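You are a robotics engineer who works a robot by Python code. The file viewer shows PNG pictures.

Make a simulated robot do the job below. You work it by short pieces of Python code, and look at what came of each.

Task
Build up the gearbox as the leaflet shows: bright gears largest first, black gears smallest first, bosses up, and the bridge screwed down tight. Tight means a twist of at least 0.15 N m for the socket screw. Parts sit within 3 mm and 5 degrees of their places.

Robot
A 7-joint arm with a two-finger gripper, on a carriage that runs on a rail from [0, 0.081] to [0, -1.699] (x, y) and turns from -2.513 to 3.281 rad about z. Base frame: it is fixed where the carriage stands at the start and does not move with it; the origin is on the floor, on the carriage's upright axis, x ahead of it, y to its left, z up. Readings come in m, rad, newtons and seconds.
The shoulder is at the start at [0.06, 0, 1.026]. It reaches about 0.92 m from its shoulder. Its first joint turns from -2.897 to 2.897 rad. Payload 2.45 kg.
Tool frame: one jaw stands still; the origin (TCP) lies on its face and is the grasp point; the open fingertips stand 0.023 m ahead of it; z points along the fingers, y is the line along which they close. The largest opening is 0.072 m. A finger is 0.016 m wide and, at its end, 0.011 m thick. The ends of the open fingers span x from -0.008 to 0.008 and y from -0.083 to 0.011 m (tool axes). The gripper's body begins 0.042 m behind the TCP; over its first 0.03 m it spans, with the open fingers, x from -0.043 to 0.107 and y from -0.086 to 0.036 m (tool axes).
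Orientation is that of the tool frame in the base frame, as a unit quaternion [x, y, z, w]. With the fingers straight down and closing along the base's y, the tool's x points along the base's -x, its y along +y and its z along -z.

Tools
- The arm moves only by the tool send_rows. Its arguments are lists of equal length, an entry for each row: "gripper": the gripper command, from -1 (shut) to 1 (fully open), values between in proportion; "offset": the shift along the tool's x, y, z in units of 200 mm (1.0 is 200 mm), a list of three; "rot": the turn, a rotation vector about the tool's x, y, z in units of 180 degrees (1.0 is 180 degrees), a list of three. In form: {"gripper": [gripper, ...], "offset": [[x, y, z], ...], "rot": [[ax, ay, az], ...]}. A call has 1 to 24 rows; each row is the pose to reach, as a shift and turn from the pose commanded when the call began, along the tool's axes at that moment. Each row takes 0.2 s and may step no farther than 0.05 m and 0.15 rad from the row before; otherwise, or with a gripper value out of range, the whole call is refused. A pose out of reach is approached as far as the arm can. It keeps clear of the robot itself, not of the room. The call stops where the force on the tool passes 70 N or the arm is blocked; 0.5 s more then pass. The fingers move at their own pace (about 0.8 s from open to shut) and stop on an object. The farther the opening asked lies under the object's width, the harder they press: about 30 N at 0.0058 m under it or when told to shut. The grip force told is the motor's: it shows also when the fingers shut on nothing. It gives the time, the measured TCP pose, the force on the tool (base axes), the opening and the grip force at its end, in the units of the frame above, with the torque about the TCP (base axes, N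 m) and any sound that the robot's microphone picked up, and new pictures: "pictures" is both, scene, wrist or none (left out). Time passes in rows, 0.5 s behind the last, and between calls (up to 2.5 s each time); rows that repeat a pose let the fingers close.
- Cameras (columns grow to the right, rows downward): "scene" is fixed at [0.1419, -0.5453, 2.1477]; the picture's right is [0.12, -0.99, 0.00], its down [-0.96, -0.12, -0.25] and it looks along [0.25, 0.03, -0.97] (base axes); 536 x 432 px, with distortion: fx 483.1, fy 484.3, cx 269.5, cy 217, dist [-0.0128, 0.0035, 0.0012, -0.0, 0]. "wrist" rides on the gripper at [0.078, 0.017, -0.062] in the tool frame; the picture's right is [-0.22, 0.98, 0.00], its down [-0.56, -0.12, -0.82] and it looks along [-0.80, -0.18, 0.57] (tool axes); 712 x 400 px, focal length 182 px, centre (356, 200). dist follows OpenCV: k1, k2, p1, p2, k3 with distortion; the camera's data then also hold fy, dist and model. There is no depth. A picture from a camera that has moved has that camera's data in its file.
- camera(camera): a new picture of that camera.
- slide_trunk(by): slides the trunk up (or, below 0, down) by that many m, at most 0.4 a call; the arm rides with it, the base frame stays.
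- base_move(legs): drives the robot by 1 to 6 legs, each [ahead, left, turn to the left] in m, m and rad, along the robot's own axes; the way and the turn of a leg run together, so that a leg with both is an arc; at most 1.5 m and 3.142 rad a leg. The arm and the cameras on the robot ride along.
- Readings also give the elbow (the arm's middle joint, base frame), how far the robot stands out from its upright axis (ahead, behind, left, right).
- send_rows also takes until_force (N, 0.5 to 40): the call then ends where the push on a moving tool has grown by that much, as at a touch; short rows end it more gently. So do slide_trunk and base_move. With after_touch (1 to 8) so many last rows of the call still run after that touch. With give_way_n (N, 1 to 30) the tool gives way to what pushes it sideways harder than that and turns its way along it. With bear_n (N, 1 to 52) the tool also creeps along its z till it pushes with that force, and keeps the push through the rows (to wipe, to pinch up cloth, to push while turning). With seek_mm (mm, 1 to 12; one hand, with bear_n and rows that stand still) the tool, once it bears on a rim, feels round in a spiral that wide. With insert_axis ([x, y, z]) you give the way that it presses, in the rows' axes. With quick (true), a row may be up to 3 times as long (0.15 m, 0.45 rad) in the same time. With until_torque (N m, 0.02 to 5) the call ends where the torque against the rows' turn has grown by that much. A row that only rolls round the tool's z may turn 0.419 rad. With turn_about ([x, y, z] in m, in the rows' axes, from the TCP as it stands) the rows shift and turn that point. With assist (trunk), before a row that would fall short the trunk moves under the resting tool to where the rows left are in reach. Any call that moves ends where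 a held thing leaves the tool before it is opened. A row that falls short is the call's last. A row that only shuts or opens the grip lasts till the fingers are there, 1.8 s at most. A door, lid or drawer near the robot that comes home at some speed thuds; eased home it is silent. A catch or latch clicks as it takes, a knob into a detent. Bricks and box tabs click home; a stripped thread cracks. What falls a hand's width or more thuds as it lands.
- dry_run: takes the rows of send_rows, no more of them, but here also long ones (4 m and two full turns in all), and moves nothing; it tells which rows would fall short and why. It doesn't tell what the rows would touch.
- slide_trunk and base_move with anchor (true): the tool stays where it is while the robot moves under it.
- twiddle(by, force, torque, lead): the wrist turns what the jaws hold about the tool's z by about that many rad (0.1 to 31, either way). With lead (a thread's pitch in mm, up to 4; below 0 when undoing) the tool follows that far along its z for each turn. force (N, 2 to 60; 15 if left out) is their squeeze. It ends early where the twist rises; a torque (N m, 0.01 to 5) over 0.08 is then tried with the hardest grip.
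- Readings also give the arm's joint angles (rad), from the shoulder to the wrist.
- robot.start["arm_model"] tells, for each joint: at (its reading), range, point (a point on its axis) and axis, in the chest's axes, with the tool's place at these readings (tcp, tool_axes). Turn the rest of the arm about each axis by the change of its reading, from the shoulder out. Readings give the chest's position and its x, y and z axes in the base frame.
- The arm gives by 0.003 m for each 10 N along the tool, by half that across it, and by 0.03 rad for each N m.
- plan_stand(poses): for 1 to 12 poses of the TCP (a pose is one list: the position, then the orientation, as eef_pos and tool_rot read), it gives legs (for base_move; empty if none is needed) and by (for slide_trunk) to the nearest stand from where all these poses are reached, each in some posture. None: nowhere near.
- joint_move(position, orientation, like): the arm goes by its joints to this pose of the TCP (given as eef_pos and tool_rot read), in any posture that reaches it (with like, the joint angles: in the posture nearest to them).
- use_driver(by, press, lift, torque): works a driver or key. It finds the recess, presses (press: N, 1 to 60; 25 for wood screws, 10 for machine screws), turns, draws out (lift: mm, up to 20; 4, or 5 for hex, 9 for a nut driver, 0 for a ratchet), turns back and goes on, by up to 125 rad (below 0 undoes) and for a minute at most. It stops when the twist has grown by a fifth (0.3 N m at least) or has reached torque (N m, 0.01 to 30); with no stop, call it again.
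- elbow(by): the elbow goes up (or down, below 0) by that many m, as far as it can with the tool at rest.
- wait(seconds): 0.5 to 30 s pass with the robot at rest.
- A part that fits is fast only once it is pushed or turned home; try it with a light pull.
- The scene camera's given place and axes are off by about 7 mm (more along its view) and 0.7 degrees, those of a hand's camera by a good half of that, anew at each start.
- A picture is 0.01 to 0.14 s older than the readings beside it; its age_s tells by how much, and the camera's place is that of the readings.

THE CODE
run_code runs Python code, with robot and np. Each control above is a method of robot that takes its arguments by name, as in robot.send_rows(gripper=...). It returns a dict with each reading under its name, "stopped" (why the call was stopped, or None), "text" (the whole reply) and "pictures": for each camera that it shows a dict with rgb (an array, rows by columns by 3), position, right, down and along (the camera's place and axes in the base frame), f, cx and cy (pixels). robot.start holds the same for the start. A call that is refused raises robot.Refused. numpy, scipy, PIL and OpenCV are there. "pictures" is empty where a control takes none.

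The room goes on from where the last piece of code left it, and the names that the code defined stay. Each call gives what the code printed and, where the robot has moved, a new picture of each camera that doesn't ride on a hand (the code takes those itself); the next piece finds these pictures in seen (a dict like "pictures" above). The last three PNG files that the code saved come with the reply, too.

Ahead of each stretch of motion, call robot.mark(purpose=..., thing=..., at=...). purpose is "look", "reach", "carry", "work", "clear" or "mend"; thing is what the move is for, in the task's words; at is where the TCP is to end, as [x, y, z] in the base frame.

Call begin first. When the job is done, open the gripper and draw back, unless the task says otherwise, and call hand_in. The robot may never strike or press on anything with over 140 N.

Request:
begin()

```text
The code runs in /workdir/runs/start0.
time_s: 0.0
eef_pos: [0.0302, -0.4091, 1.2541]
tool_rot: [-0.001, 1.0, 0.001, 0.001]
contact_force: [0.3, 0.2, 0.2]
torque: [-0.05, 0.03, 0.0]
finger_gap: 0.0719
grip_force: 0.0
joint angles: [1.312, 0.122, -0.38, 1.541, -0.513, 1.794, -2.253]
elbow: [0.0681, -0.0859, 1.4234]
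trunk travel left (down, up): [-0.509, 0.081]
robot x, y, heading: [0.0017, -0.0013, -0.001]
stands out: [0.218, 0.228, 0.291, 1.909]
chest position: [0.0006, -0.0005, 1.0263]
chest axes: [[1.0, 0.0, 0.0], [0.0, 1.0, 0.0], [0.0, 0.0, 1.0]]
at 0 s; pictures: scene
```

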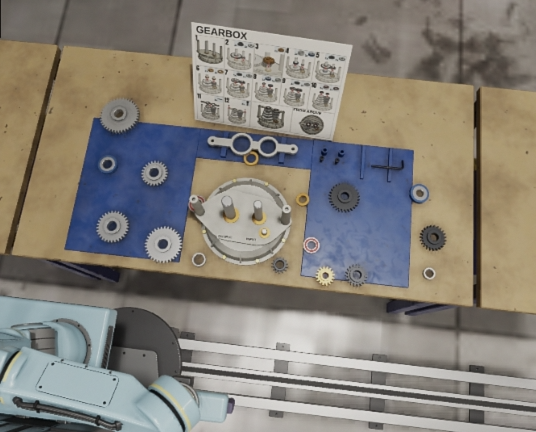

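```python
from PIL import Image
import cv2
print({k:(v if k!='pictures' else list(v.keys())) for k,v in robot.start.items()})
p=robot.start['pictures']['scene']
print({k:v for k,v in p.items() if k!='rgb'})
im=Image.fromarray(p['rgb'])
im.crop((180,10,370,150)).resize((190*7,140*7),Image.LANCZOS).save('leaf.png')
im.crop((50,80,470,310)).resize((420*4,230*4),Image.LANCZOS).save('bench.png')
w=robot.camera(camera='wrist')
print(w.keys())
w=w['pictures']['wrist']
print({k:v for k,v in w.items() if k!='rgb'})
Image.fromarray(w['rgb']).resize((1424,800),Image.LANCZOS).save('w.png')
```

```text
{'stopped': None, 'text': 'time_s: 0.0\neef_pos: [0.0302, -0.4091, 1.2541]\ntool_rot: [-0.001, 1.0, 0.001, 0.001]\ncontact_force: [0.3, 0.2, 0.2]\ntorque: [-0.05, 0.03, 0.0]\nfinger_gap: 0.0719\ngrip_force: 0.0\njoint angles: [1.312, 0.122, -0.38, 1.541, -0.513, 1.794, -2.253]\nelbow: [0.0681, -0.0859, 1.4234]\ntrunk travel left (down, up): [-0.509, 0.081]\nrobot x, y, heading: [0.0017, -0.0013, -0.001]\nstands out: [0.218, 0.228, 0.291, 1.909]\nchest position: [0.0006, -0.0005, 1.0263]\nchest axes: [[1.0, 0.0, 0.0], [0.0, 1.0, 0.0], [0.0, 0.0, 1.0]]', 'time_s': 0.0, 'eef_pos': [0.0302, -0.4091, 1.2541], 'tool_rot': [-0.001, 1.0, 0.001, 0.001], 'contact_force': [0.3, 0.2, 0.2], 'torque': [-0.05, 0.03, 0.0], 'finger_gap': 0.0719, 'grip_force': 0.0, 'joint angles': [1.312, 0.122, -0.38, 1.541, -0.513, 1.794, -2.253], 'elbow': [0.0681, -0.0859, 1.4234], 'trunk travel left (down, up)': [-0.509, 0.081], 'robot x, y, heading': [0.0017, -0.0013, -0.001], 'stands out': [0.218, 0.228, 0.291, 1.909], 'chest position': [0.0006, -0.0005, 1.0263], 'chest axes': [[1.0, 0.0, 0.0], [0.0, 1.0, 0.0], [0.0, 0.0, 1.0]], 'pictures': ['scene', 'wrist'], 'arm_model': {'at': [1.31319, 0.1227, -0.37996, 1.54147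, -0.51382, 1.7935, -2.25374], 'range': [[-2.86234, 2.86234], [-1.46608, 2.05949], [-2.56563, 2.56563], [0.03491, 2.56563], [-2.86234, 2.86234], [-2.86234, 2.86234], [-3.00197, 3.00197]], 'point': [[0.06, 0.0, -0.1684], [0.06, 0.0, 0.0], [0.0638, -0.0144, 0.1208], [0.0679, -0.0857, 0.3985], [0.0565, -0.1917, 0.4278], [0.0294, -0.4096, 0.4092], [0.0294, -0.4097, 0.3392]], 'axis': [[0.0, 0.0, -1.0], [0.967, 0.2548, 0.0], [0.0312, -0.1183, 0.9925], [0.9918, -0.1194, -0.0454], [-0.1229, -0.9888, -0.0844], [0.6717, -0.5466, -0.5], [0.0001, -0.0001, -1.0]], 'slides': [False, False, False, False, False, False, False], 'tcp': [0.0294, -0.4097, 0.2276], 'tool_axes': [[-1.0, 0.0001, -0.0001], [0.0001, 1.0, -0.0001], [0.0001, -0.0001, -1.0]]}}
{'position': array([ 0.1419, -0.5453,  2.1477]), 'right': array([ 0.1221, -0.9925,  0.    ]), 'down': array([-0.9598, -0.1181, -0.2547]), 'along': array([ 0.2528,  0.0311, -0.967 ]), 'f': 483.1, 'cx': 269.5, 'cy': 217.0, 'fy': 484.3, 'dist': array([-0.0128,  0.0035,  0.0012, -0.    ,  0.    ]), 'model': 'radial', 'age_s': 0.023}
dict_keys(['stopped', 'text', 'taken', 'pictures'])
{'position': array([-0.0496, -0.3922,  1.316 ]), 'right': array([2.179e-01, 9.759e-01, 8.000e-04]), 'down': array([ 0.5591, -0.1256,  0.8196]), 'along': array([ 0.8   , -0.1781, -0.573 ]), 'f': 181.6, 'cx': 356.0, 'cy': 200.0, 'age_s': 0.03}
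at 0 s; pictures: leaf.png, bench.png, w.png
```

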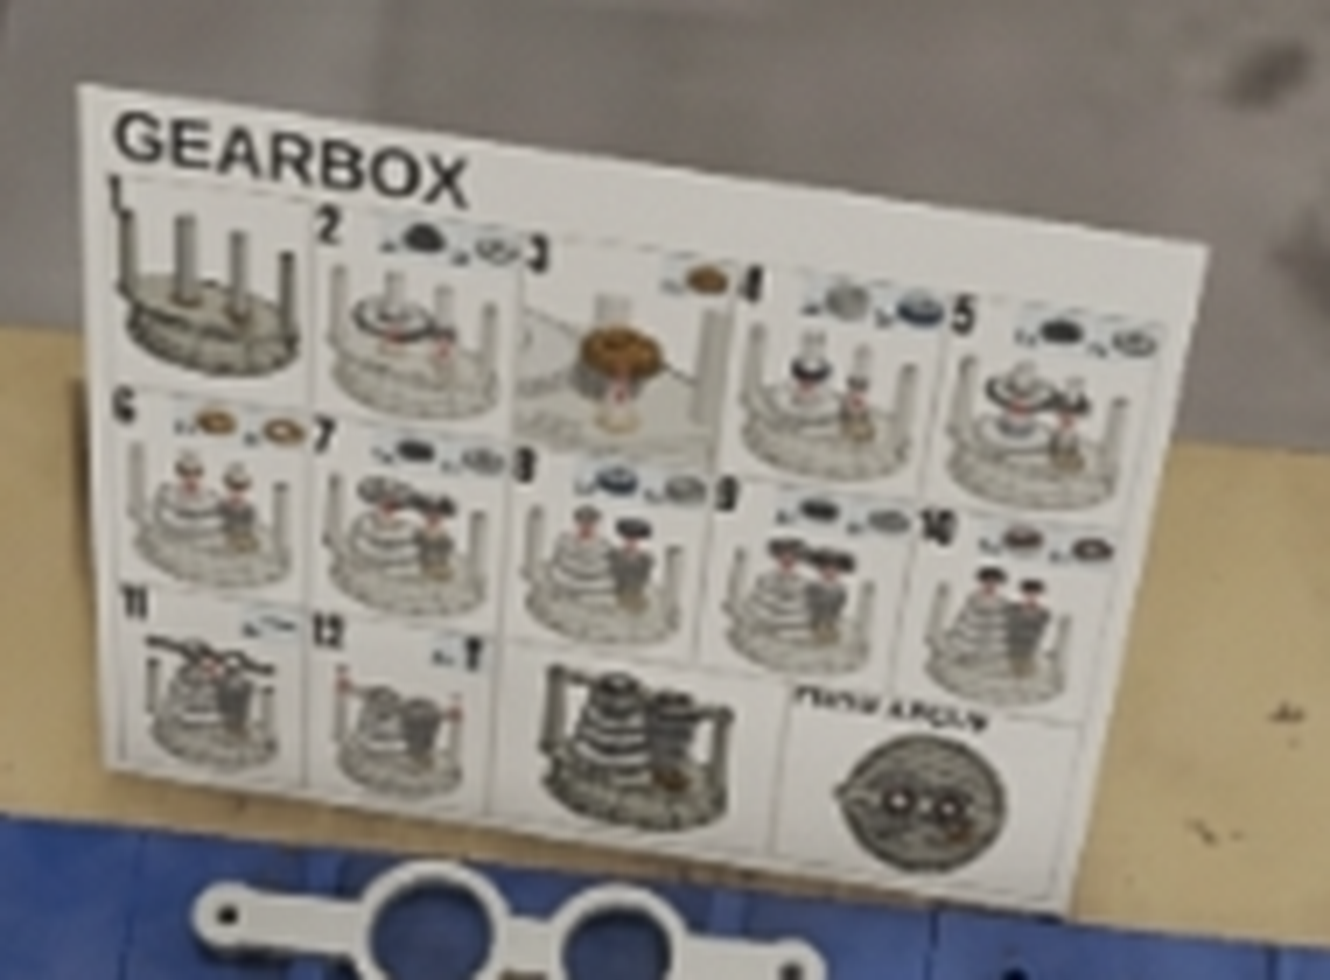

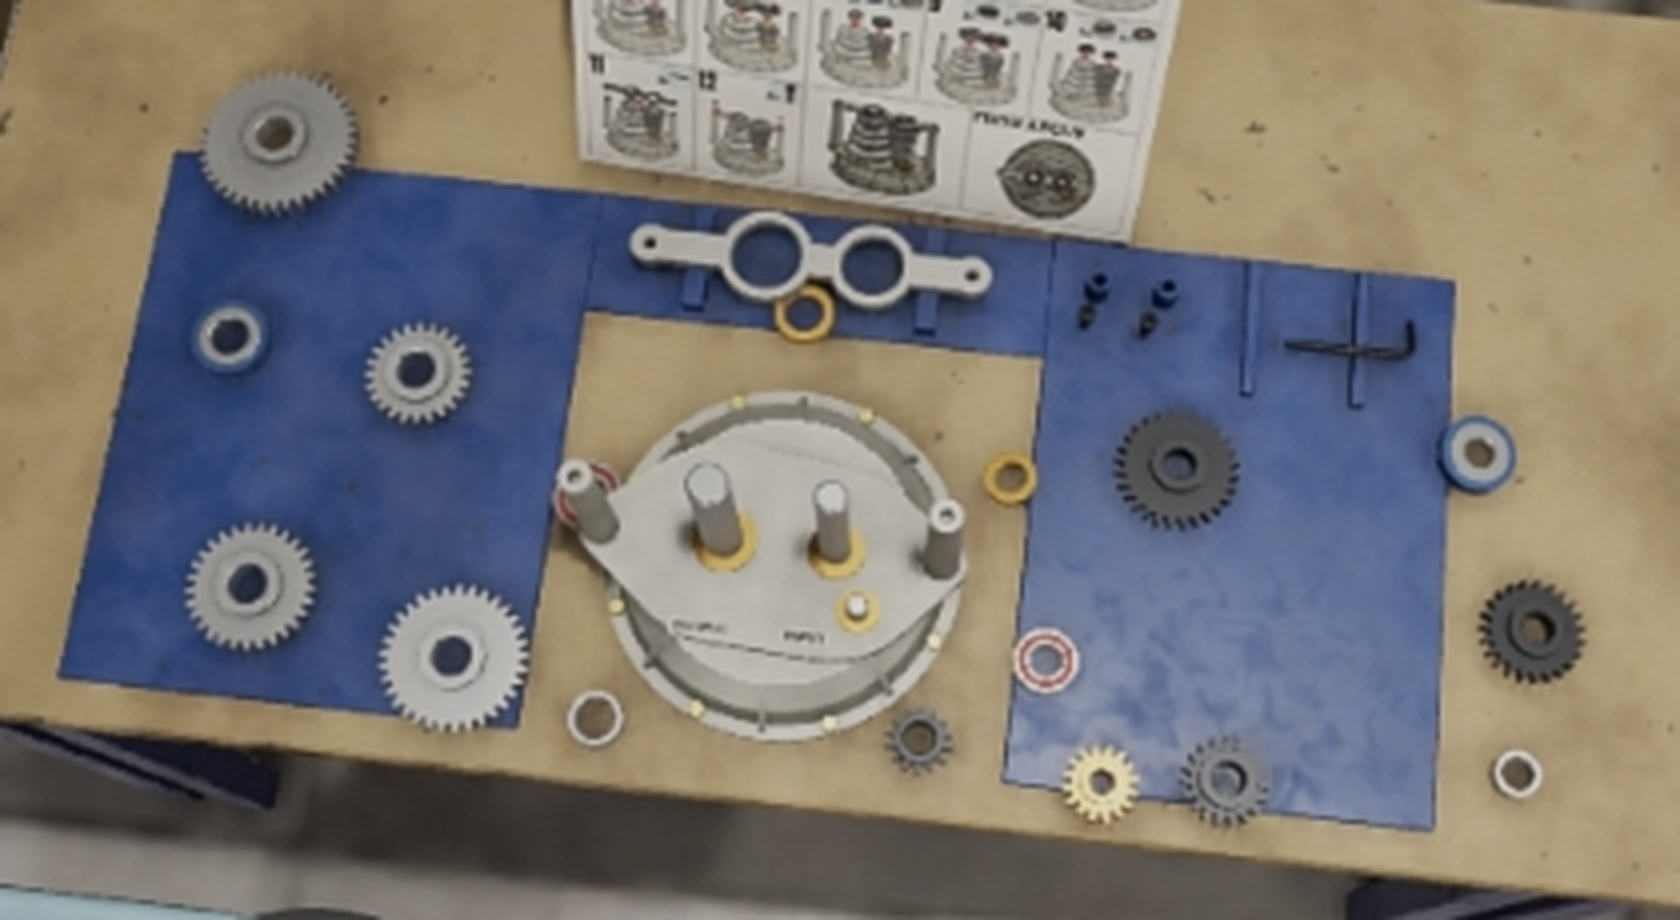

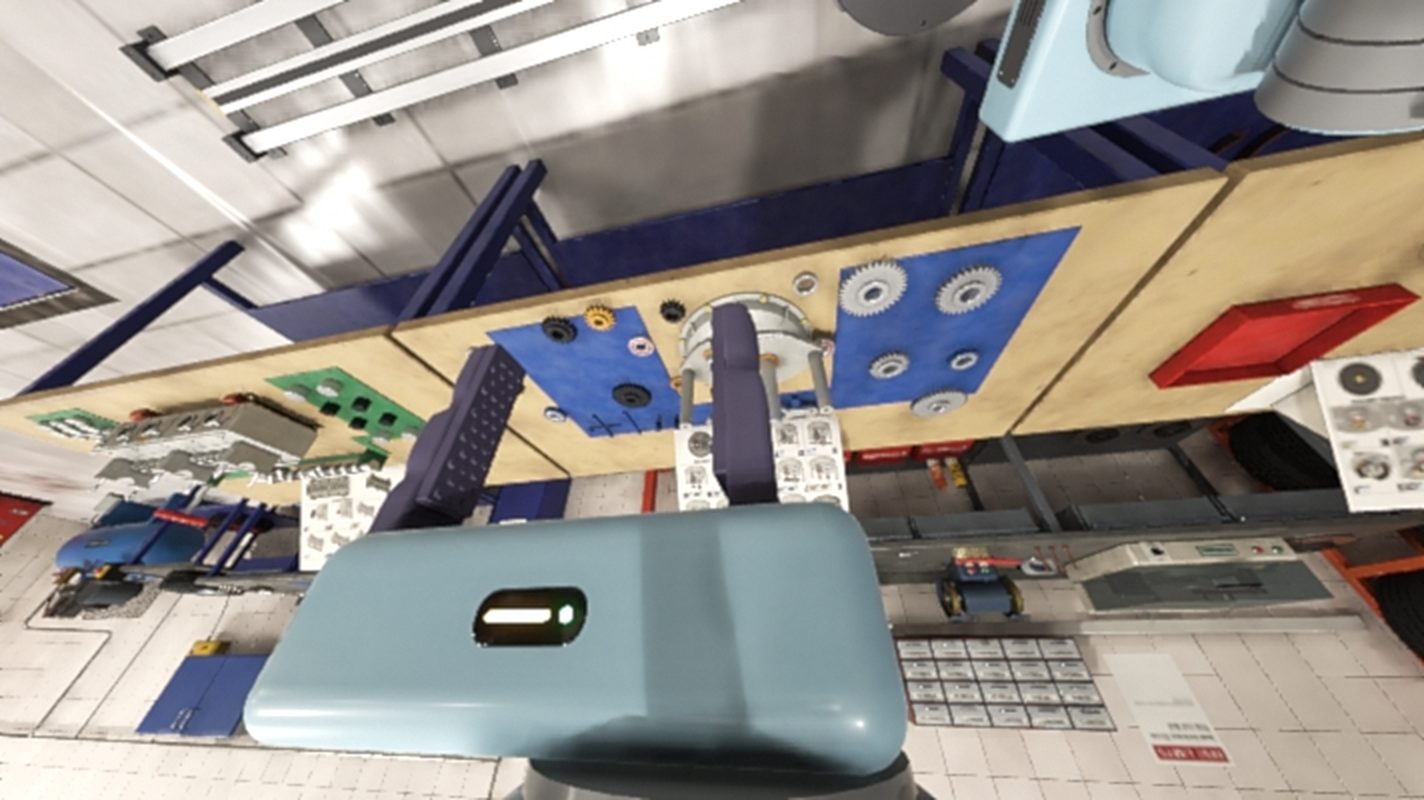

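```python
from scipy.spatial.transform import Rotation as Rot
from scipy.optimize import least_squares
np.set_printoptions(precision=4,suppress=True,linewidth=150)
S0=robot.start['pictures']['scene']; W0=w
def ray(c,uv):
    uv=np.atleast_2d(np.array(uv,float))
    fy=c.get('fy',c['f'])
    if 'dist' in c:
        K=np.array([[c['f'],0,c['cx']],[0,fy,c['cy']],[0,0,1]])
        n=cv2.undistortPoints(uv.reshape(-1,1,2),K,np.array(c['dist'])).reshape(-1,2)
    else:
        n=np.c_[(uv[:,0]-c['cx'])/c['f'],(uv[:,1]-c['cy'])/fy]
    d=n[:,:1]*c['right']+n[:,1:]*c['down']+c['along']
    return d/np.linalg.norm(d,axis=1,keepdims=True)
def proj(c,P):
    P=np.atleast_2d(np.array(P,float))-c['position']
    z=P@c['along']; x=P@c['right']/z; y=P@c['down']/z
    if 'dist' in c:
        k1,k2,p1,p2,k3=c['dist']; r2=x*x+y*y; f=1+k1*r2+k2*r2*r2+k3*r2**3
        x,y=x*f+2*p1*x*y+p2*(r2+2*x*x), y*f+p1*(r2+2*y*y)+2*p2*x*y
    return np.c_[c['cx']+c['f']*x,c['cy']+c.get('fy',c['f'])*y]
def onz(c,uv,z):
    d=ray(c,uv); t=(z-c['position'][2])/d[:,2]
    return c['position']+d*t[:,None]
def tri(obs):
    A=np.zeros((3,3));b=np.zeros(3)
    for c,uv in obs:
        d=ray(c,uv)[0];M=np.eye(3)-np.outer(d,d);A+=M;b+=M@c['position']
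    P=np.linalg.solve(A,b)
    return P,[np.round(proj(c,P)[0]-uv,2) for c,uv in obs]
def crop(c,box,s,name,grid=None):
    im=Image.fromarray(c['rgb'] if isinstance(c,dict) else c).crop(box).resize(((box[2]-box[0])*s,(box[3]-box[1])*s),Image.BICUBIC)
    im.save(name); return im
sb=lambda x,y:(50+x/4-0.5,80+y/4-0.5)
wb=lambda x,y:(x/2-0.5,y/2-0.5)
for n,a,b in [('matL near-left',sb(59,677),wb(1081,226)),('matL near-right',sb(518,728),wb(841,269)),('matR near-left',sb(1003,780),wb(636,306)),('matR near right',sb(1433,829),wb(486,331)),('matR far right',sb(1455,281),wb(590,437)),('g2',sb(452,655),wb(875,293)),('g3',sb(247,583),wb(967,293)),('g4',sb(416,370),wb(888,367)),('ring',sb(595,717),wb(805,284)),('red',sb(1046,660),wb(641,347))]:
    print(n,tri([(S0,a),(W0,b)]))
crop(S0,(180,165,330,290),10,'a.png')
crop(S0,(300,135,460,295),9,'b.png')
crop(S0,(80,90,200,270),8,'c.png')
```

```text
matL near-left (array([0.3285, 0.0503, 0.8282]), [array([ 1.04, -0.42]), array([ 1.43, -0.57])])
matL near-right (array([ 0.3314, -0.2711,  0.8237]), [array([0.54, 0.05]), array([ 0.51, -0.06])])
matR near-left (array([ 0.3347, -0.6101,  0.8209]), [array([1.18, 0.98]), array([1.22, 0.36])])
matR near right (array([ 0.3345, -0.9078,  0.8177]), [array([1.54, 2.21]), array([2.13, 0.81])])
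matR far right (array([ 0.737 , -0.9054,  0.8246]), [array([2.46, 2.01]), array([1.73, 0.38])])
g2 (array([ 0.3729, -0.221 ,  0.8441]), [array([ 0.33, -0.  ]), array([ 0.3 , -0.05])])
g3 (array([ 0.4075, -0.0724,  0.8409]), [array([ 1.56, -0.27]), array([ 1.58, -0.37])])
g4 (array([ 0.5761, -0.1628,  0.8402]), [array([2.26, 0.06]), array([ 1.74, -0.11])])
ring (array([ 0.3445, -0.3252,  0.8282]), [array([1.11, 0.23]), array([ 1.01, -0.02])])
red (array([ 0.4181, -0.6312,  0.8366]), [array([1.55, 1.17]), array([1.41, 0.36])])
at 0 s; pictures: a.png, b.png, c.png
```

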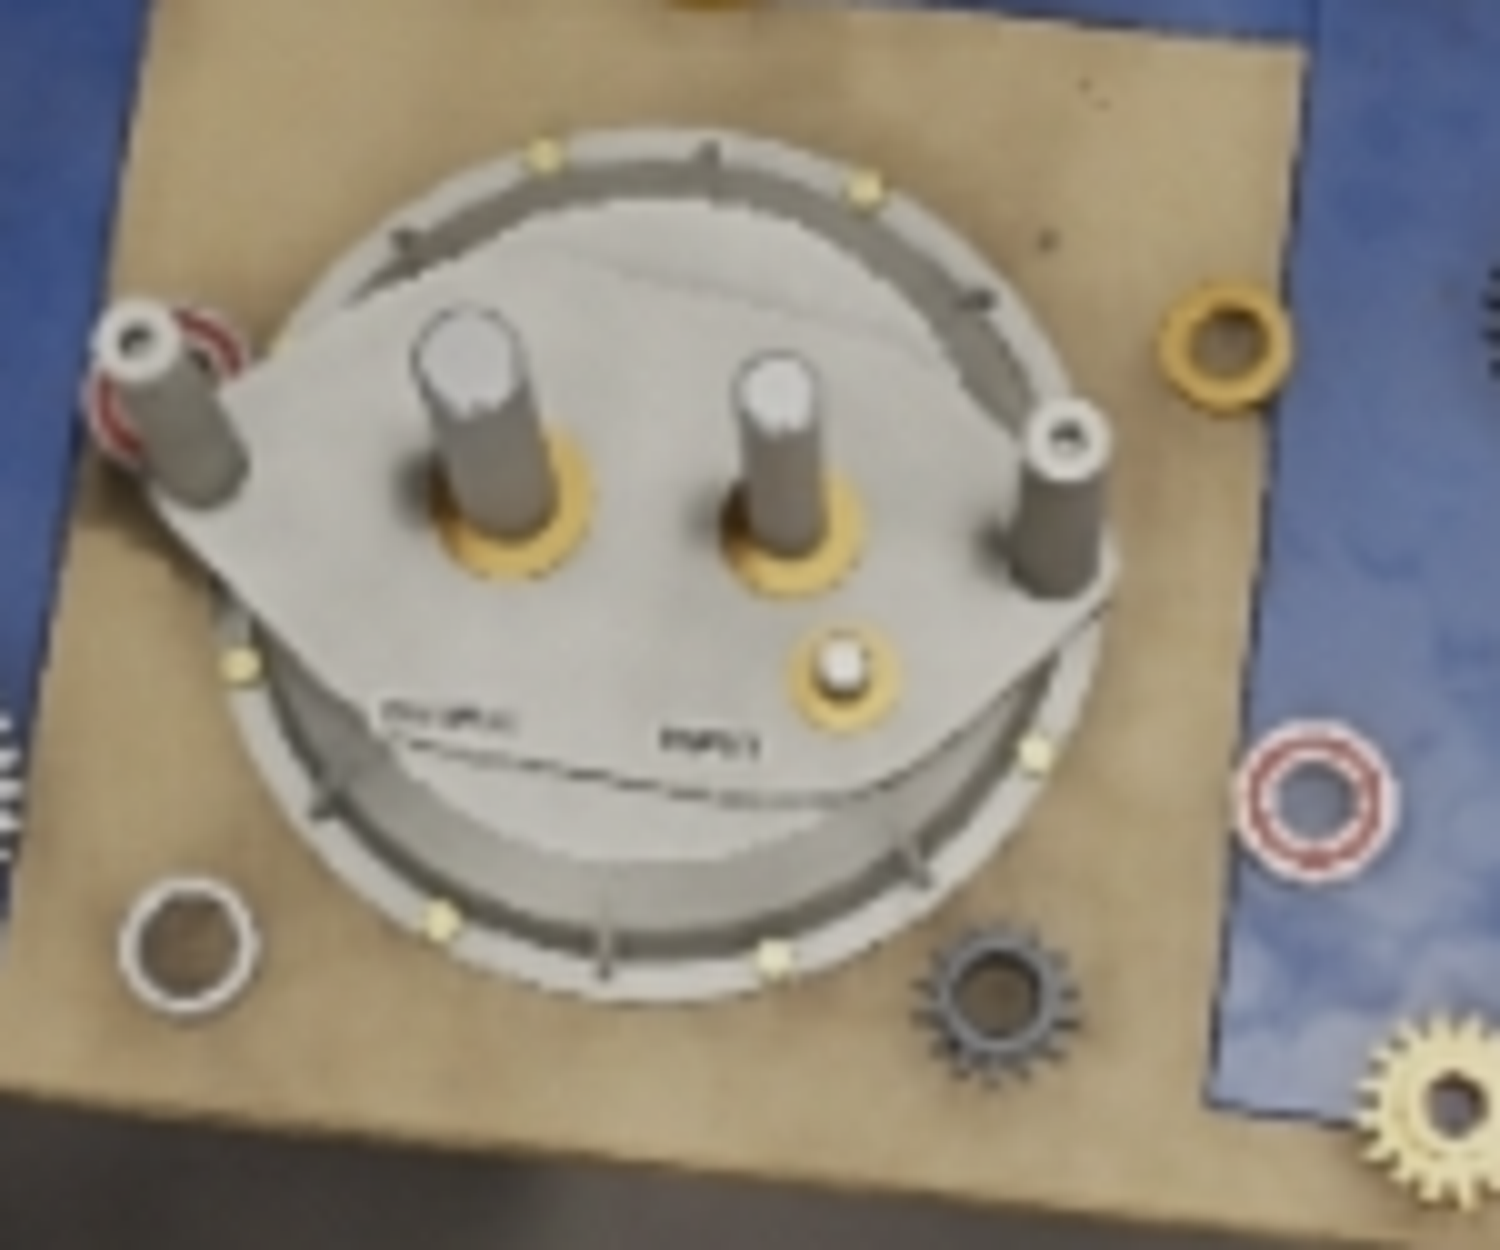

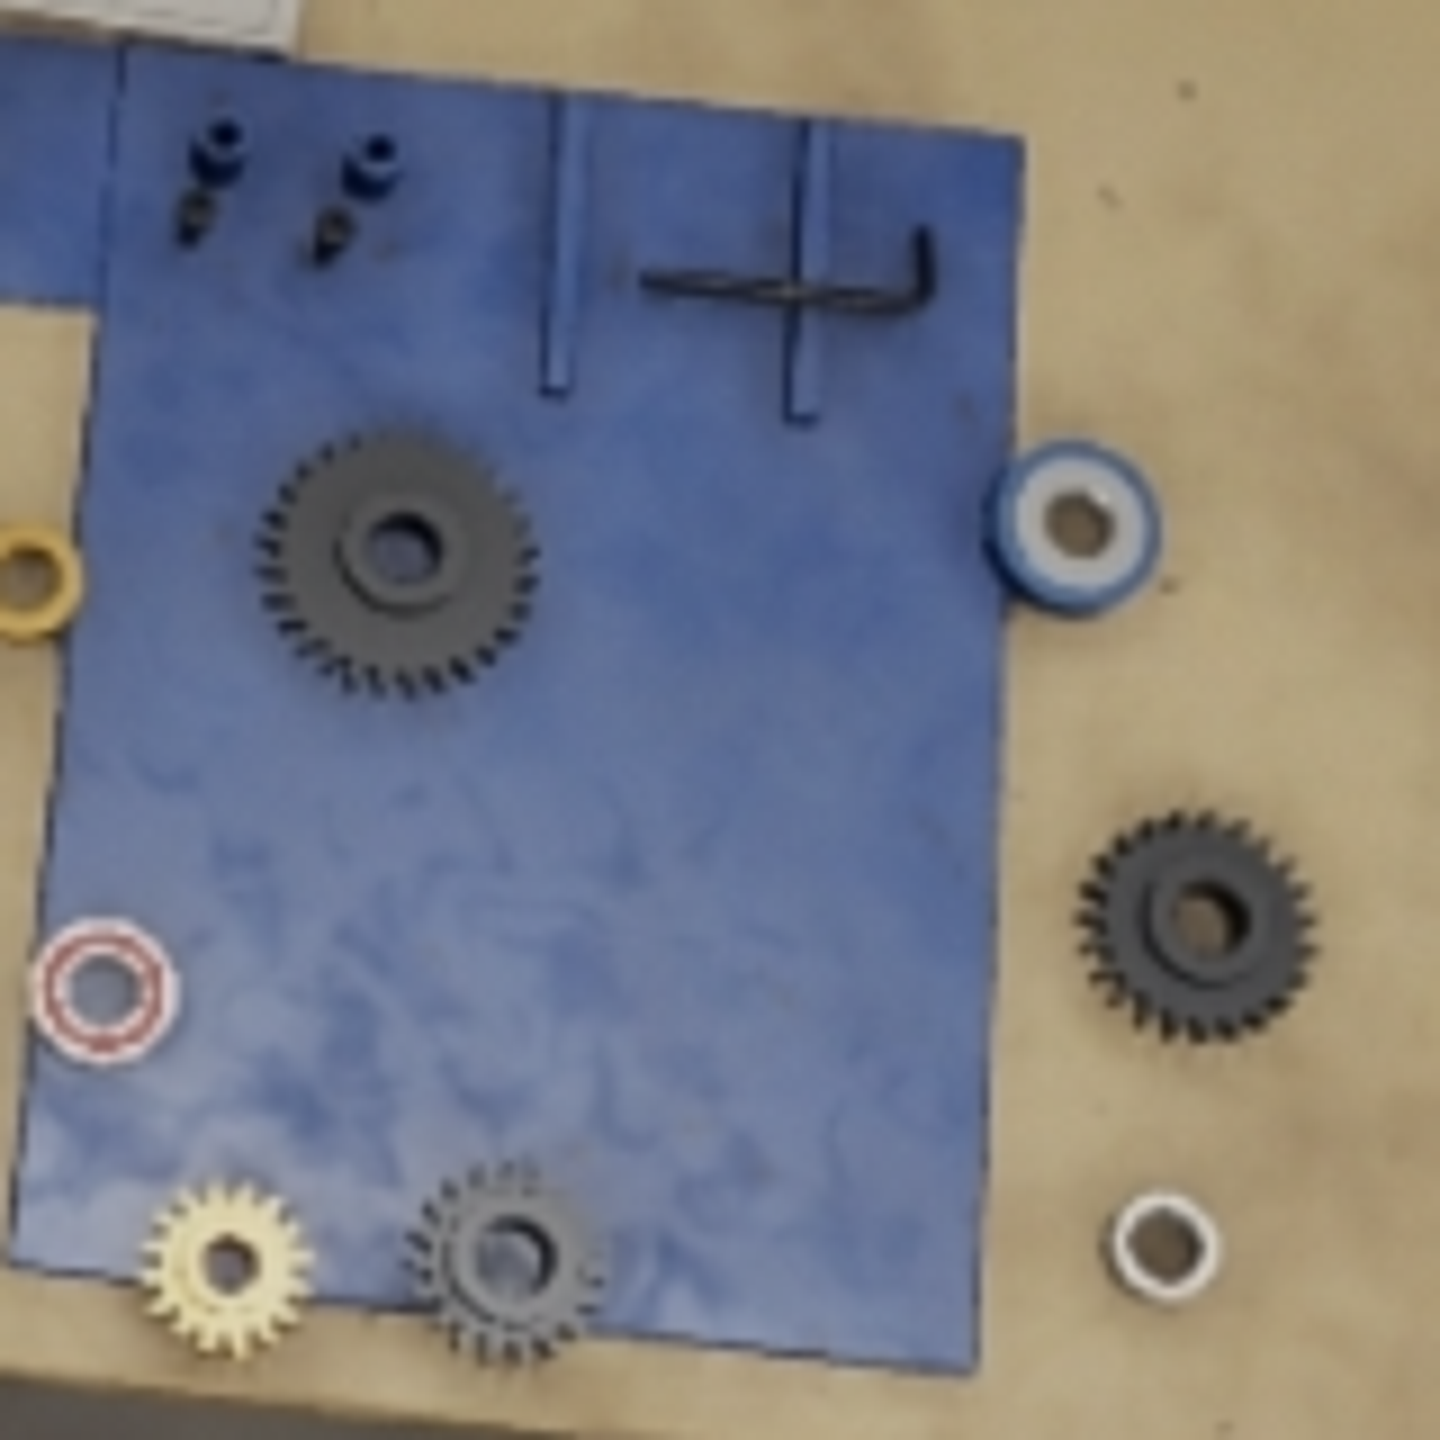

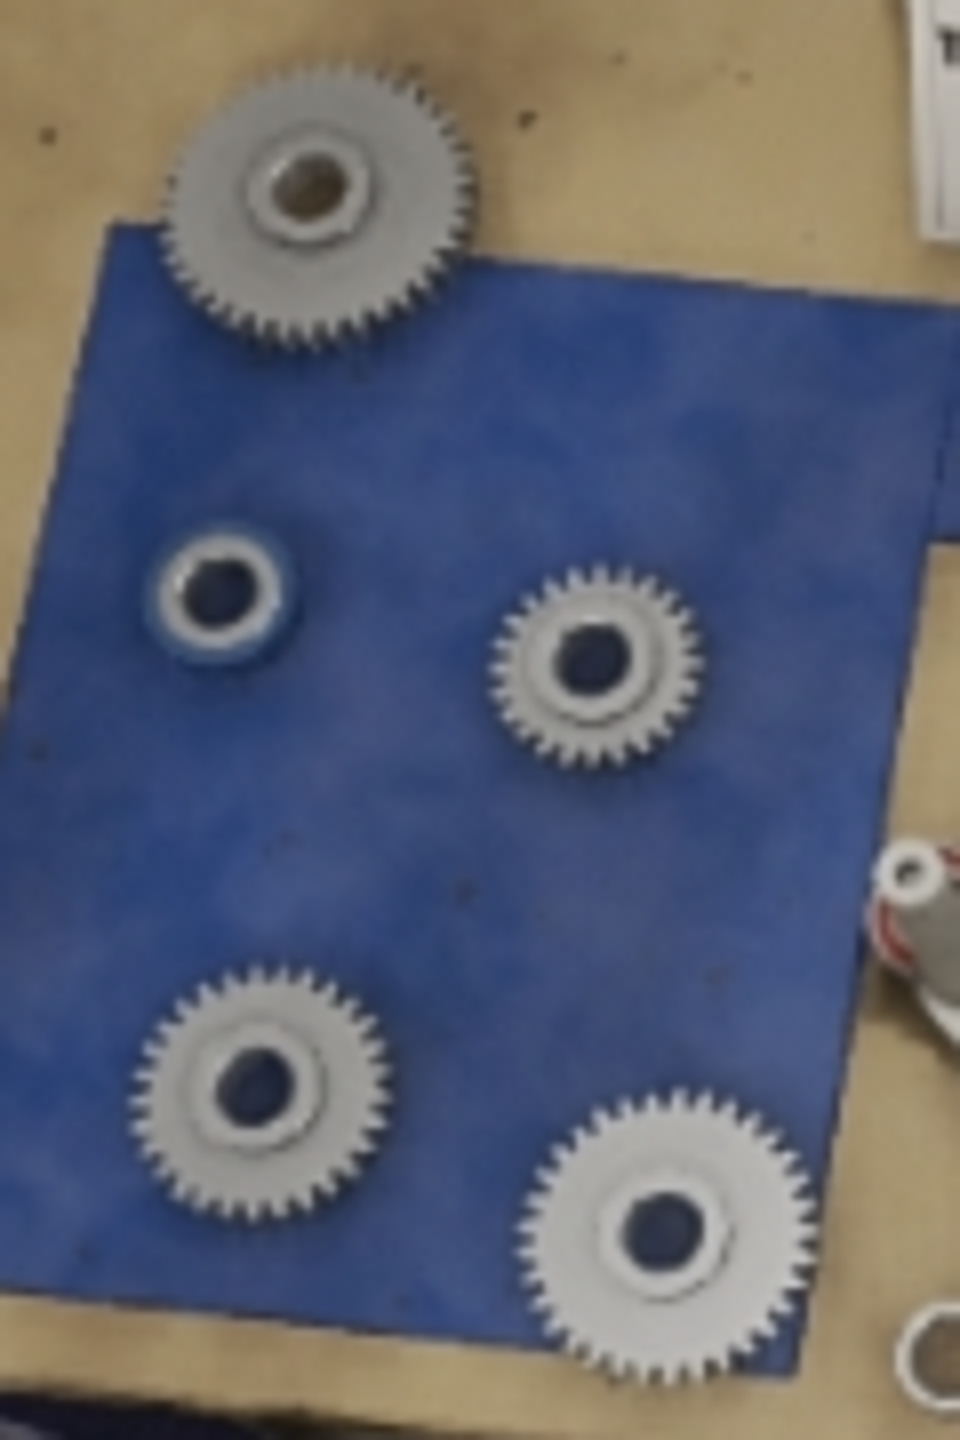

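```python
ZT=0.822
pa=lambda x,y:(180+x/10-0.5,165+y/10-0.5)
pb=lambda x,y:(300+x/9-0.5,135+y/9-0.5)
pc=lambda x,y:(80+x/8-0.5,90+y/8-0.5)
items={'B1':(pc(310,186),.02),'B2':(pc(662,1230),.02),'B3':(pc(254,1086),.02),'B4':(pc(592,660),.02),'blueL':(pc(220,592),.012),
'K4':(pb(405,548),.02),'K3':(pb(1208,918),.02),'K2':(pb(516,1255),.02),'K1':(pa(998,992),.02),'pin':(pb(230,1262),.02),'blueR':(pb(1080,522),.012),
'steelR':(pb(1165,1244),.012),'steelL':(pa(188,943),.012),'brassR':(pa(1226,345),.012),'brassL':(sb(804,313),.012),'redR':(pa(1316,801),.012),'redL':(pa(167,388),.012),
'brL':(sb(650,243),.025),'brR':(sb(971,275),.025),'scr1':(pb(197,215),.02),'scr2':(pb(333,230),.02),'keytip':(pb(642,280),.003),'keyknee':(pb(925,300),.012)}
P0={k:onz(S0,uv,ZT+h)[0] for k,(uv,h) in items.items()}
for k,v in P0.items(): print(k,v)
for zb in (0.87,0.89):
  for n,b,t in [('postL',pa(205,465),pa(138,342)),('shL',pa(510,497),pa(466,360)),('shR',pa(793,523),pa(778,392)),('postR',pa(1053,558),pa(1066,437)),('pin',pa(845,680),pa(843,663))]:
    B=onz(S0,b,zb)[0]
    r=least_squares(lambda z:proj(S0,[B[0],B[1],z[0]])[0]-t,[1.0])
    print(n,B,r.x,r.fun)
q=[0,1,0,0]
poses=[list(P0[k]+[0,0,0.015])+q for k in ['B1','B3','K1','steelR','blueR','keyknee','steelL']]+[[0.47,-0.38,1.08]+q,[0.47,-0.58,1.08]+q]
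print(robot.plan_stand(poses=[[float(x) for x in p] for p in poses])['text'])
crop(W0,(230,110,530,260),5,'a.png')
```

```text
B1 [ 0.7457 -0.0184  0.842 ]
B2 [ 0.3731 -0.2189  0.842 ]
B3 [ 0.4061 -0.0686  0.842 ]
B4 [ 0.5749 -0.1568  0.842 ]
blueL [ 0.5869 -0.0154  0.834 ]
K4 [ 0.5718 -0.7062  0.842 ]
K3 [ 0.4837 -0.9615  0.842 ]
K2 [ 0.3541 -0.7578  0.842 ]
K1 [ 0.3562 -0.5458  0.842 ]
pin [ 0.3415 -0.6724  0.842 ]
blueR [ 0.6094 -0.9191  0.834 ]
steelR [ 0.3828 -0.9547  0.834 ]
steelL [ 0.3438 -0.3232  0.834 ]
brassR [ 0.549  -0.5885  0.834 ]
brassL [ 0.655  -0.4265  0.834 ]
redR [ 0.4211 -0.6271  0.834 ]
redL [ 0.4998 -0.292   0.834 ]
brL [ 0.6901 -0.3094  0.847 ]
brR [ 0.6937 -0.5437  0.847 ]
scr1 [ 0.675  -0.6307  0.842 ]
scr2 [ 0.6752 -0.6745  0.842 ]
keytip [ 0.6773 -0.7771  0.825 ]
keyknee [ 0.678  -0.8664  0.834 ]
postL [ 0.4695 -0.3128  0.87  ] [0.9867] [ 0.2444 -0.1271]
shL [ 0.4707 -0.3972  0.87  ] [1.0008] [ 0.2821 -0.0843]
shR [ 0.4729 -0.4751  0.87  ] [0.9973] [ 0.4016 -0.0336]
postR [ 0.4718 -0.5468  0.87  ] [0.9908] [0.1853 0.0228]
pin [ 0.4311 -0.4947  0.87  ] [0.8902] [ 0.1171 -0.0057]
postL [ 0.4644 -0.3164  0.89  ] [1.0048] [ 0.2444 -0.1271]
shL [ 0.4656 -0.3995  0.89  ] [1.0188] [ 0.2821 -0.0843]
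shR [ 0.4677 -0.4762  0.89  ] [1.0153] [ 0.4016 -0.0336]
postR [ 0.4666 -0.5468  0.89  ] [1.0089] [0.1853 0.0228]
pin [ 0.4265 -0.4955  0.89  ] [0.9099] [ 0.1171 -0.0057]
legs: None
by: None
at 0 s; pictures: scene, a.png
```

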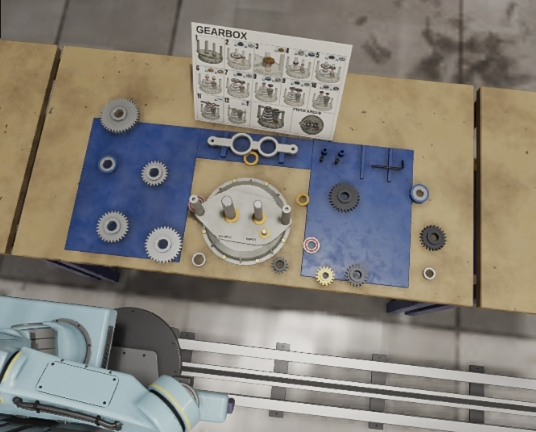

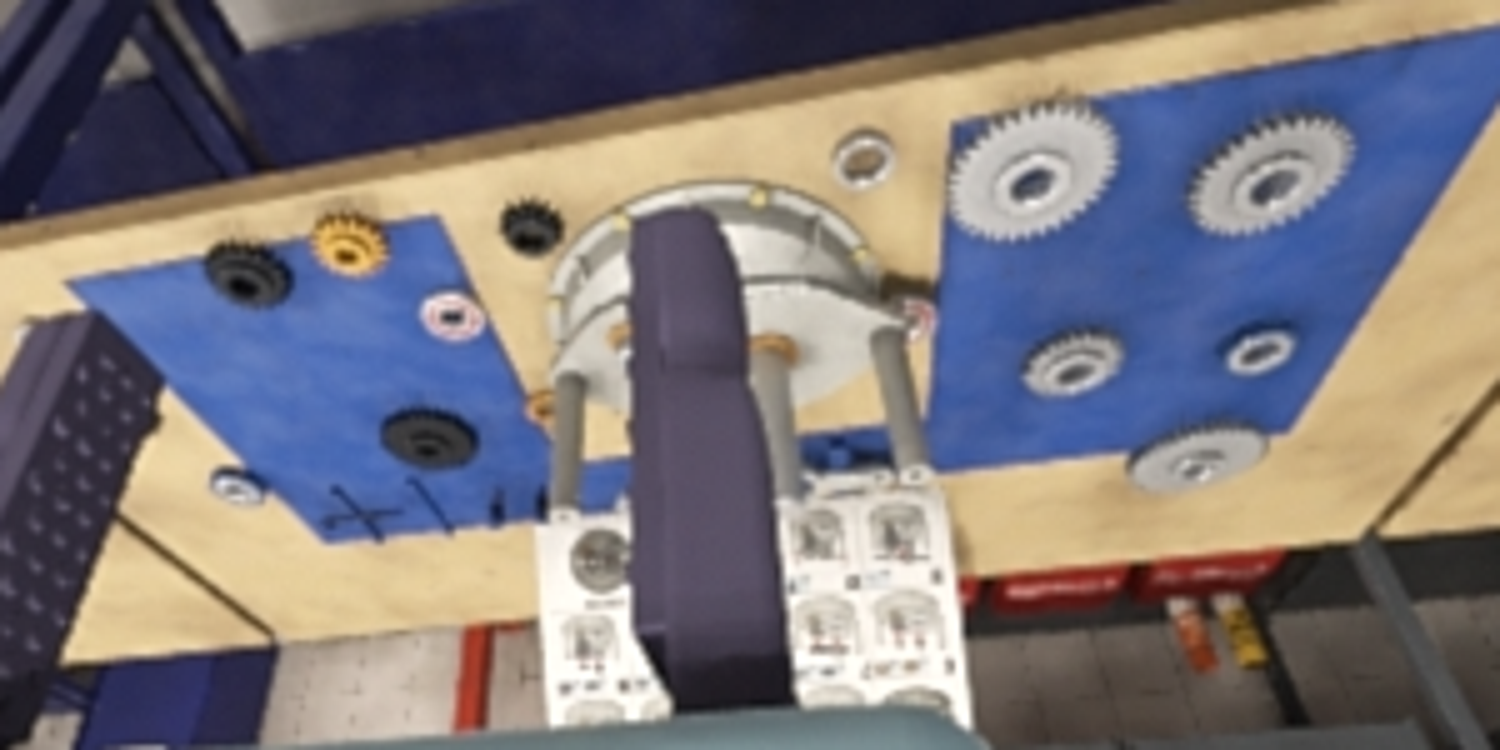

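```python
AM=robot.start['arm_model']
JP=np.array(AM['point']);JA=np.array(AM['axis']);JA/=np.linalg.norm(JA,axis=1,keepdims=True);J0=np.array(AM['at']);JR=np.array(AM['range'])
TA=np.array(AM['tool_axes']).T
def fk(q,full=False):
    R=np.eye(3);t=np.zeros(3);pts=[];ax=[]
    for i in range(7):
        pts.append(R@JP[i]+t);ax.append(R@JA[i])
        Ri=Rot.from_rotvec(JA[i]*(q[i]-J0[i])).as_matrix()
        t=R@(JP[i]-Ri@JP[i])+t;R=R@Ri
    p=R@np.array(AM['tcp'])+t
    return (p,R@TA,np.array(pts),np.array(ax)) if full else (p,R@TA)
def ik(p,R,q0,w=0.003):
    def f(q):
        a,b=fk(q);return np.r_[a-p,0.3*Rot.from_matrix(b@R.T).as_rotvec(),w*(q-q0)]
    r=least_squares(f,np.clip(q0,JR[:,0]+1e-3,JR[:,1]-1e-3),bounds=(JR[:,0],JR[:,1]))
    return r.x,np.linalg.norm(r.fun[:6])
RD=np.diag([-1.,1,-1])
def Rz(a): return Rot.from_euler('z',a,degrees=True).as_matrix()
def Ry(a): return Rot.from_euler('y',a,degrees=True).as_matrix()
def Rx(a): return Rot.from_euler('x',a,degrees=True).as_matrix()
print(fk(np.zeros(7),True))
for by in (-0.3,-0.45):
  for k in ['B1','blueL','B3','K1','K3','blueR','steelR','scr1']:
    qq,e=ik(P0[k]+[0,0,0.015]-np.array([0,by,1.026]),RD,np.array([0,0.6,-0.3,1.5,-0.5,1.5,-1.]))
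    print(by,k,qq,round(e,4))
for k in ['B1','blueL','B3','K1','K3','blueR','steelR','scr1']:
    print(k,robot.plan_stand(poses=[[float(x) for x in list(P0[k]+[0,0,0.015])+q],[0.47,-0.38,1.08]+q,[0.47,-0.48,0.97]+q])['text'].replace('\n',' '))
```

```text
(array([0.0599, 0.0001, 0.9116]), array([[ 1.    , -0.0001, -0.0001],
       [ 0.0001,  1.    ,  0.    ],
       [ 0.0001, -0.    ,  1.    ]]), array([[ 0.06  ,  0.    , -0.1684],
       [ 0.06  ,  0.    ,  0.    ],
       [ 0.06  ,  0.    ,  0.1217],
       [ 0.0982, -0.    ,  0.4059],
       [ 0.06  ,  0.    ,  0.5096],
       [ 0.06  , -0.    ,  0.73  ],
       [ 0.0599,  0.    ,  0.8   ]]), array([[ 0.    ,  0.    , -1.    ],
       [-0.    ,  1.    ,  0.    ],
       [-0.    ,  0.    ,  1.    ],
       [ 0.    ,  1.    , -0.    ],
       [-0.0001,  0.    ,  1.    ],
       [-0.0001,  0.8659,  0.5001],
       [-0.0001,  0.    ,  1.    ]]))
-0.3 B1 [-0.409   1.4553 -0.1943  0.2259 -0.3452  1.7498 -0.1741] 0.0062
-0.3 blueL [-0.6584  0.9457 -0.2774  1.4535  0.0768  0.9176  0.0219] 0.0001
-0.3 B3 [-0.8161  0.6525 -0.2892  2.1643  0.3664  0.4459  0.0219] 0.0001
-0.3 K1 [ 0.6472  0.5982 -0.0563  2.2684  0.0345  0.3213 -0.8857] 0.0001
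-0.3 K3 [ 0.9861  1.4613 -0.1587  0.2139 -0.3443  1.6688 -1.5241] 0.0441
-0.3 blueR [ 0.8307  1.4739 -0.1523  0.2127 -0.3099  1.5736 -1.3282] 0.0801
-0.3 steelR [ 1.0842  1.3719 -0.1474  0.4382 -0.3245  1.5934 -1.6211] 0.0004
-0.3 scr1 [ 0.4324  1.1841 -0.168   0.8428 -0.2006  1.3276 -0.9441] 0.0001
-0.45 B1 [-0.5766  1.463  -0.1578  0.2127 -0.3242  1.6208  0.0587] 0.0652
-0.45 blueL [-0.7914  1.1478 -0.2476  0.967  -0.0824  1.2387  0.2144] 0.0001
-0.45 B3 [-1.0713  0.7956 -0.3411  1.8097  0.2473  0.7087  0.2848] 0.0001
-0.45 K1 [ 0.2827  0.5309 -0.0359  2.5028  0.1341  0.1272 -0.5108] 0.0001
-0.45 K3 [ 0.8099  1.0723 -0.1489  1.0968 -0.1573  1.1529 -1.2835] 0.0
-0.45 blueR [ 0.6678  1.3122 -0.1551  0.5746 -0.2779  1.4979 -1.1912] 0.0002
-0.45 steelR [ 0.926   0.9316 -0.1276  1.4524 -0.0877  0.8938 -1.3443] 0.0001
-0.45 scr1 [ 0.1857  1.0154 -0.1944  1.2361 -0.0769  1.064  -0.7054] 0.0
B1 legs: [[0.0, -0.0751, 0.0]] by: 0.0
blueL legs: [[0.0, -0.0751, 0.0]] by: 0.0
B3 legs: [[0.0, -0.0751, 0.0]] by: 0.0
K1 legs: [[0.0, -0.0751, 0.0]] by: 0.0
K3 legs: [[0.0, -0.6001, 0.0]] by: 0.0
blueR legs: [[0.0, -0.6751, 0.0]] by: 0.0
steelR legs: [[0.0, -0.4501, 0.0]] by: 0.0
scr1 legs: [[0.0, -0.5251, 0.0]] by: 0.0
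at 0 s; pictures: scene
```

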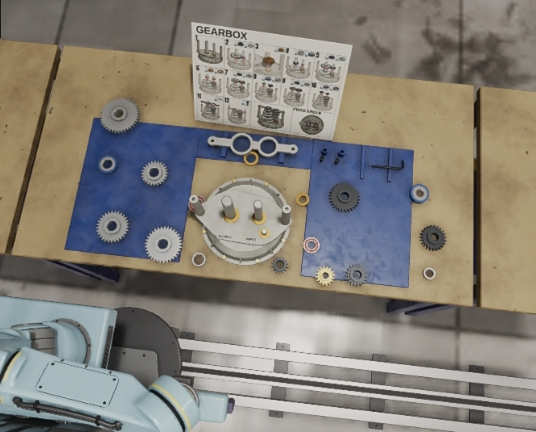

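```python
from scipy.spatial.transform import Slerp
from scipy.interpolate import splprep,splev
import pickle
class St: pass
C=St(); C.p=np.array([0.0294,-0.4097,1.2538]); C.R=RD.copy(); C.g=1.0; C.last=robot.start
PICS=[]
def meas(r): return np.array(r['eef_pos']),Rot.from_quat(r['tool_rot']).as_matrix()
def keep(r,name,pic=None):
    pic=pic or r['pictures'].get('wrist')
    if pic is not None:
        d=dict(pic); d['name']=name; d['tp'],d['tR']=meas(r); d['cp']=C.p.copy(); d['cR']=C.R.copy(); d['q']=np.array(r['joint angles']); d['gap']=r['finger_gap']; PICS.append(d); return d
def torows(ps,Rs,gs):
    off=[(C.R.T@(np.array(p)-C.p)/0.2).tolist() for p in ps]
    rot=[(Rot.from_matrix(C.R.T@R).as_rotvec()/np.pi).tolist() for R in Rs]
    return dict(gripper=[float(g) for g in gs],offset=off,rot=rot)
def send(ps,Rs,gs,name=None,**kw):
    r=robot.send_rows(**torows(ps,Rs,gs),pictures='wrist' if name else 'none',**kw)
    C.last=r; C.g=gs[-1]; mp,mR=meas(r)
    if r['stopped'] is None and not any(k in kw for k in ('bear_n','give_way_n')):
        C.p=np.array(ps[-1],float);C.R=Rs[-1].copy()
    else:
        C.p=mp; C.R=mR; print('TEXT',r['text'].split('joint angles')[0].replace('\n',' | '))
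    if name: keep(r,name)
    print(name,'stop',r['stopped'],'pos',mp,'err mm',np.round((mp-np.array(ps[-1]))*1e3,1),'rot err deg',np.round(Rot.from_matrix(mR@Rs[-1].T).as_rotvec(degrees=True),2),'F',r['contact_force'],'T',r['torque'],'gap',r['finger_gap'],'grip',r['grip_force'],'q',r['joint angles'],{k:v for k,v in r.items() if 'sound' in k or 'hear' in k})
    return r
def plan(way,R=None,g=None,step=0.042,rstep=0.13,rnd=0.05,rspan=(0,1),gspan=(0,0.6),minn=2):
    """rounded polyline from the commanded pose through way; eased"""
    pts=[C.p]+[np.array(w,float) for w in way]; R=C.R if R is None else R; g=C.g if g is None else g
    cur=[pts[0]]
    for i in range(1,len(pts)-1):
        a,b,c=pts[i-1],pts[i],pts[i+1]
        la,lc=np.linalg.norm(b-a),np.linalg.norm(c-b)
        ra=min(rnd,la*(1 if i==1 else .5)*.95); rc=min(rnd,lc*(1 if i==len(pts)-2 else .5)*.95)
        A=b+(a-b)/la*ra; B=b+(c-b)/lc*rc
        for t in np.linspace(0,1,12): cur.append((1-t)**2*A+2*t*(1-t)*b+t*t*B)
    cur.append(pts[-1]); cur=np.array(cur)
    s=np.r_[0,np.cumsum(np.linalg.norm(np.diff(cur,axis=0),axis=1))]; L=s[-1]
    rv=Rot.from_matrix(C.R.T@R).as_rotvec(); ang=np.linalg.norm(rv)
    for n in range(minn,200):
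        v=np.ones(n); 
        if n>=3: v[0]=.55; v[-1]=.4
        if n>=6: v[-2]=.75
        u=np.cumsum(v)/v.sum()
        ur=np.clip((u-rspan[0])/(rspan[1]-rspan[0]),0,1)
        if np.diff(np.r_[0,u]).max()*L<=step and np.diff(np.r_[0,ur]).max()*ang<=rstep: break
    ps=[np.array([np.interp(x*L,s,cur[:,k]) for k in range(3)]) for x in u]
    Rs=[C.R@Rot.from_rotvec(rv*x).as_matrix() for x in ur]
    gs=[C.g+(g-C.g)*np.clip((x-gspan[0])/(gspan[1]-gspan[0]),0,1) for x in u]
    return ps,Rs,gs
def go(way,R=None,g=None,name=None,kw={},**pk):
    ps,Rs,gs=plan(way,R,g,**pk)
    while len(ps)>24:
        k=min(24,(len(ps)+1)//2); r=send(ps[:k],Rs[:k],gs[:k],**kw); ps,Rs,gs=ps[k:],Rs[k:],gs[k:]
        if r['stopped']: return r
    return send(ps,Rs,gs,name,**kw)
def dry(way,R=None,g=None,**pk):
    ps,Rs,gs=plan(way,R,g,**pk); i=np.unique(np.linspace(0,len(ps)-1,min(24,len(ps))).round().astype(int))
    print(len(ps),robot.dry_run(**torows([ps[k] for k in i],[Rs[k] for k in i],[gs[k] for k in i]))['text'])
def gcmd(gap): return float(np.clip(gap/0.072*2-1,-1,1))
def show(c,name='w.png',s=2,box=None,flip=True):
    im=Image.fromarray(c['rgb'])
    if box: im=im.crop(box)
    im=im.resize((im.width*s,im.height*s),Image.LANCZOS)
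    if flip: im=im.rotate(180)
    im.save(name)
keep(robot.start,'start',W0)
dry([[0.32,-0.51,1.10]])
robot.mark(purpose='reach',thing='smallest black gear',at=[0.356,-0.53,0.856])
r=go([[0.32,-0.51,1.10]],name='k1a')
show(PICS[-1])
```

```text
10 every row is in reach
k1a stop None pos [ 0.3206 -0.5089  1.101 ] err mm [0.6 1.1 1. ] rot err deg [ 0.11 -0.11  0.11] F [-0.8, -0.6, 1.0] T [0.01, 0.0, -0.02] gap 0.0719 grip 0.1 q [0.967, 0.581, -0.218, 1.312, -0.311, 1.499, -1.625] {}
at 2 s; pictures: scene, w.png
```

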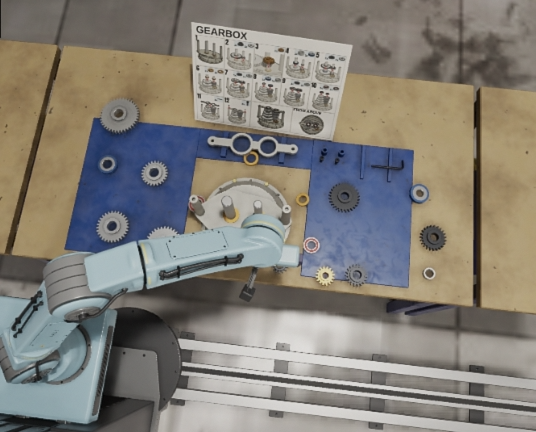

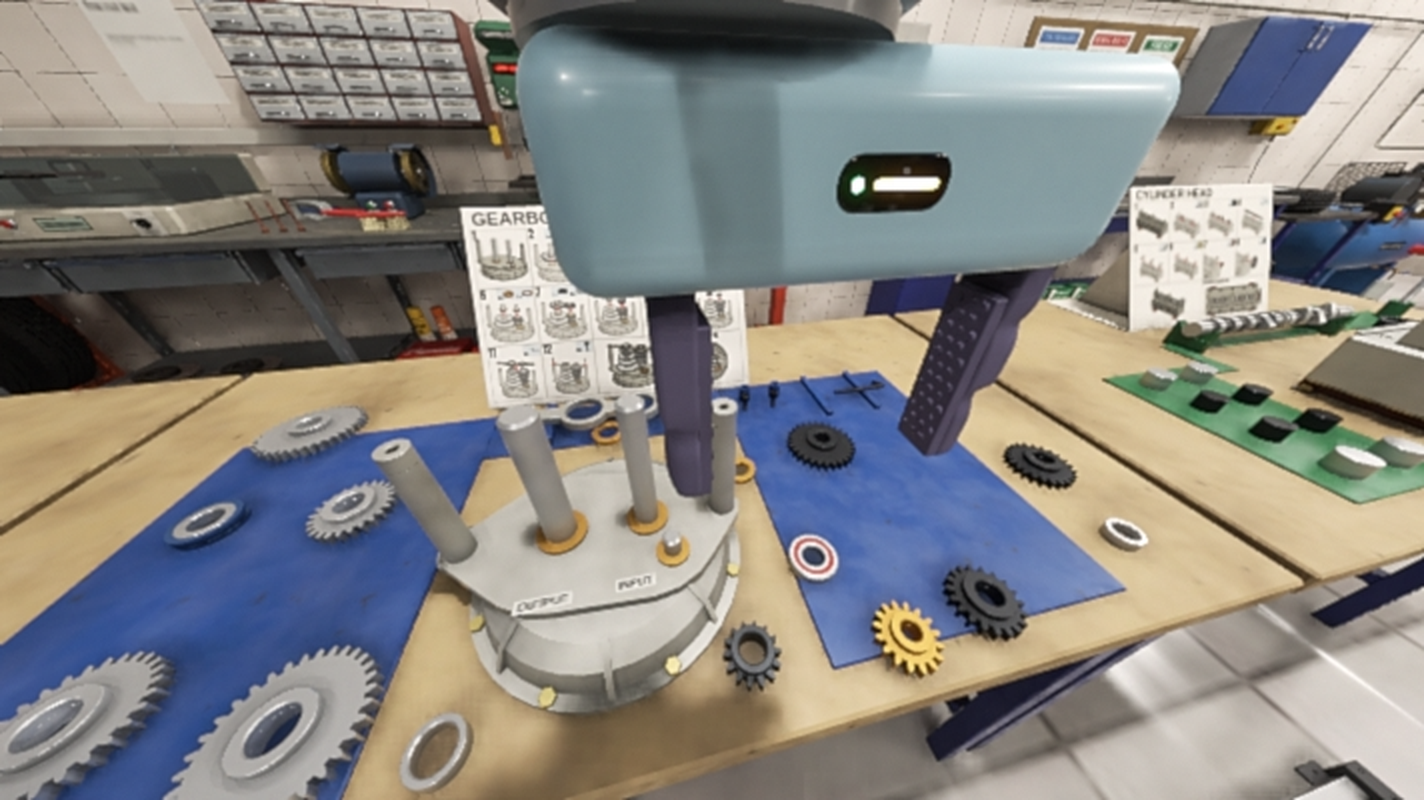

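```python
def zoom(c,box,s,name):
    """box in upright (flipped) image pixels"""
    a=c['rgb'][::-1,::-1] if c['rgb'].shape[1]==712 else c['rgb']
    Image.fromarray(np.ascontiguousarray(a)).crop(box).resize(((box[2]-box[0])*s,(box[3]-box[1])*s),Image.BICUBIC).save(name)
def zp(box,s,flip=True):
    def f(x,y):
        u,v=box[0]+x/s-0.5,box[1]+y/s-0.5
        return (711-u,399-v) if flip else (u,v)
    return f
zoom(PICS[-1],(170,180,430,370),6,'a.png')
zoom(PICS[-1],(340,170,590,350),6,'b.png')
```

```text
at 2 s; pictures: a.png, b.png
```

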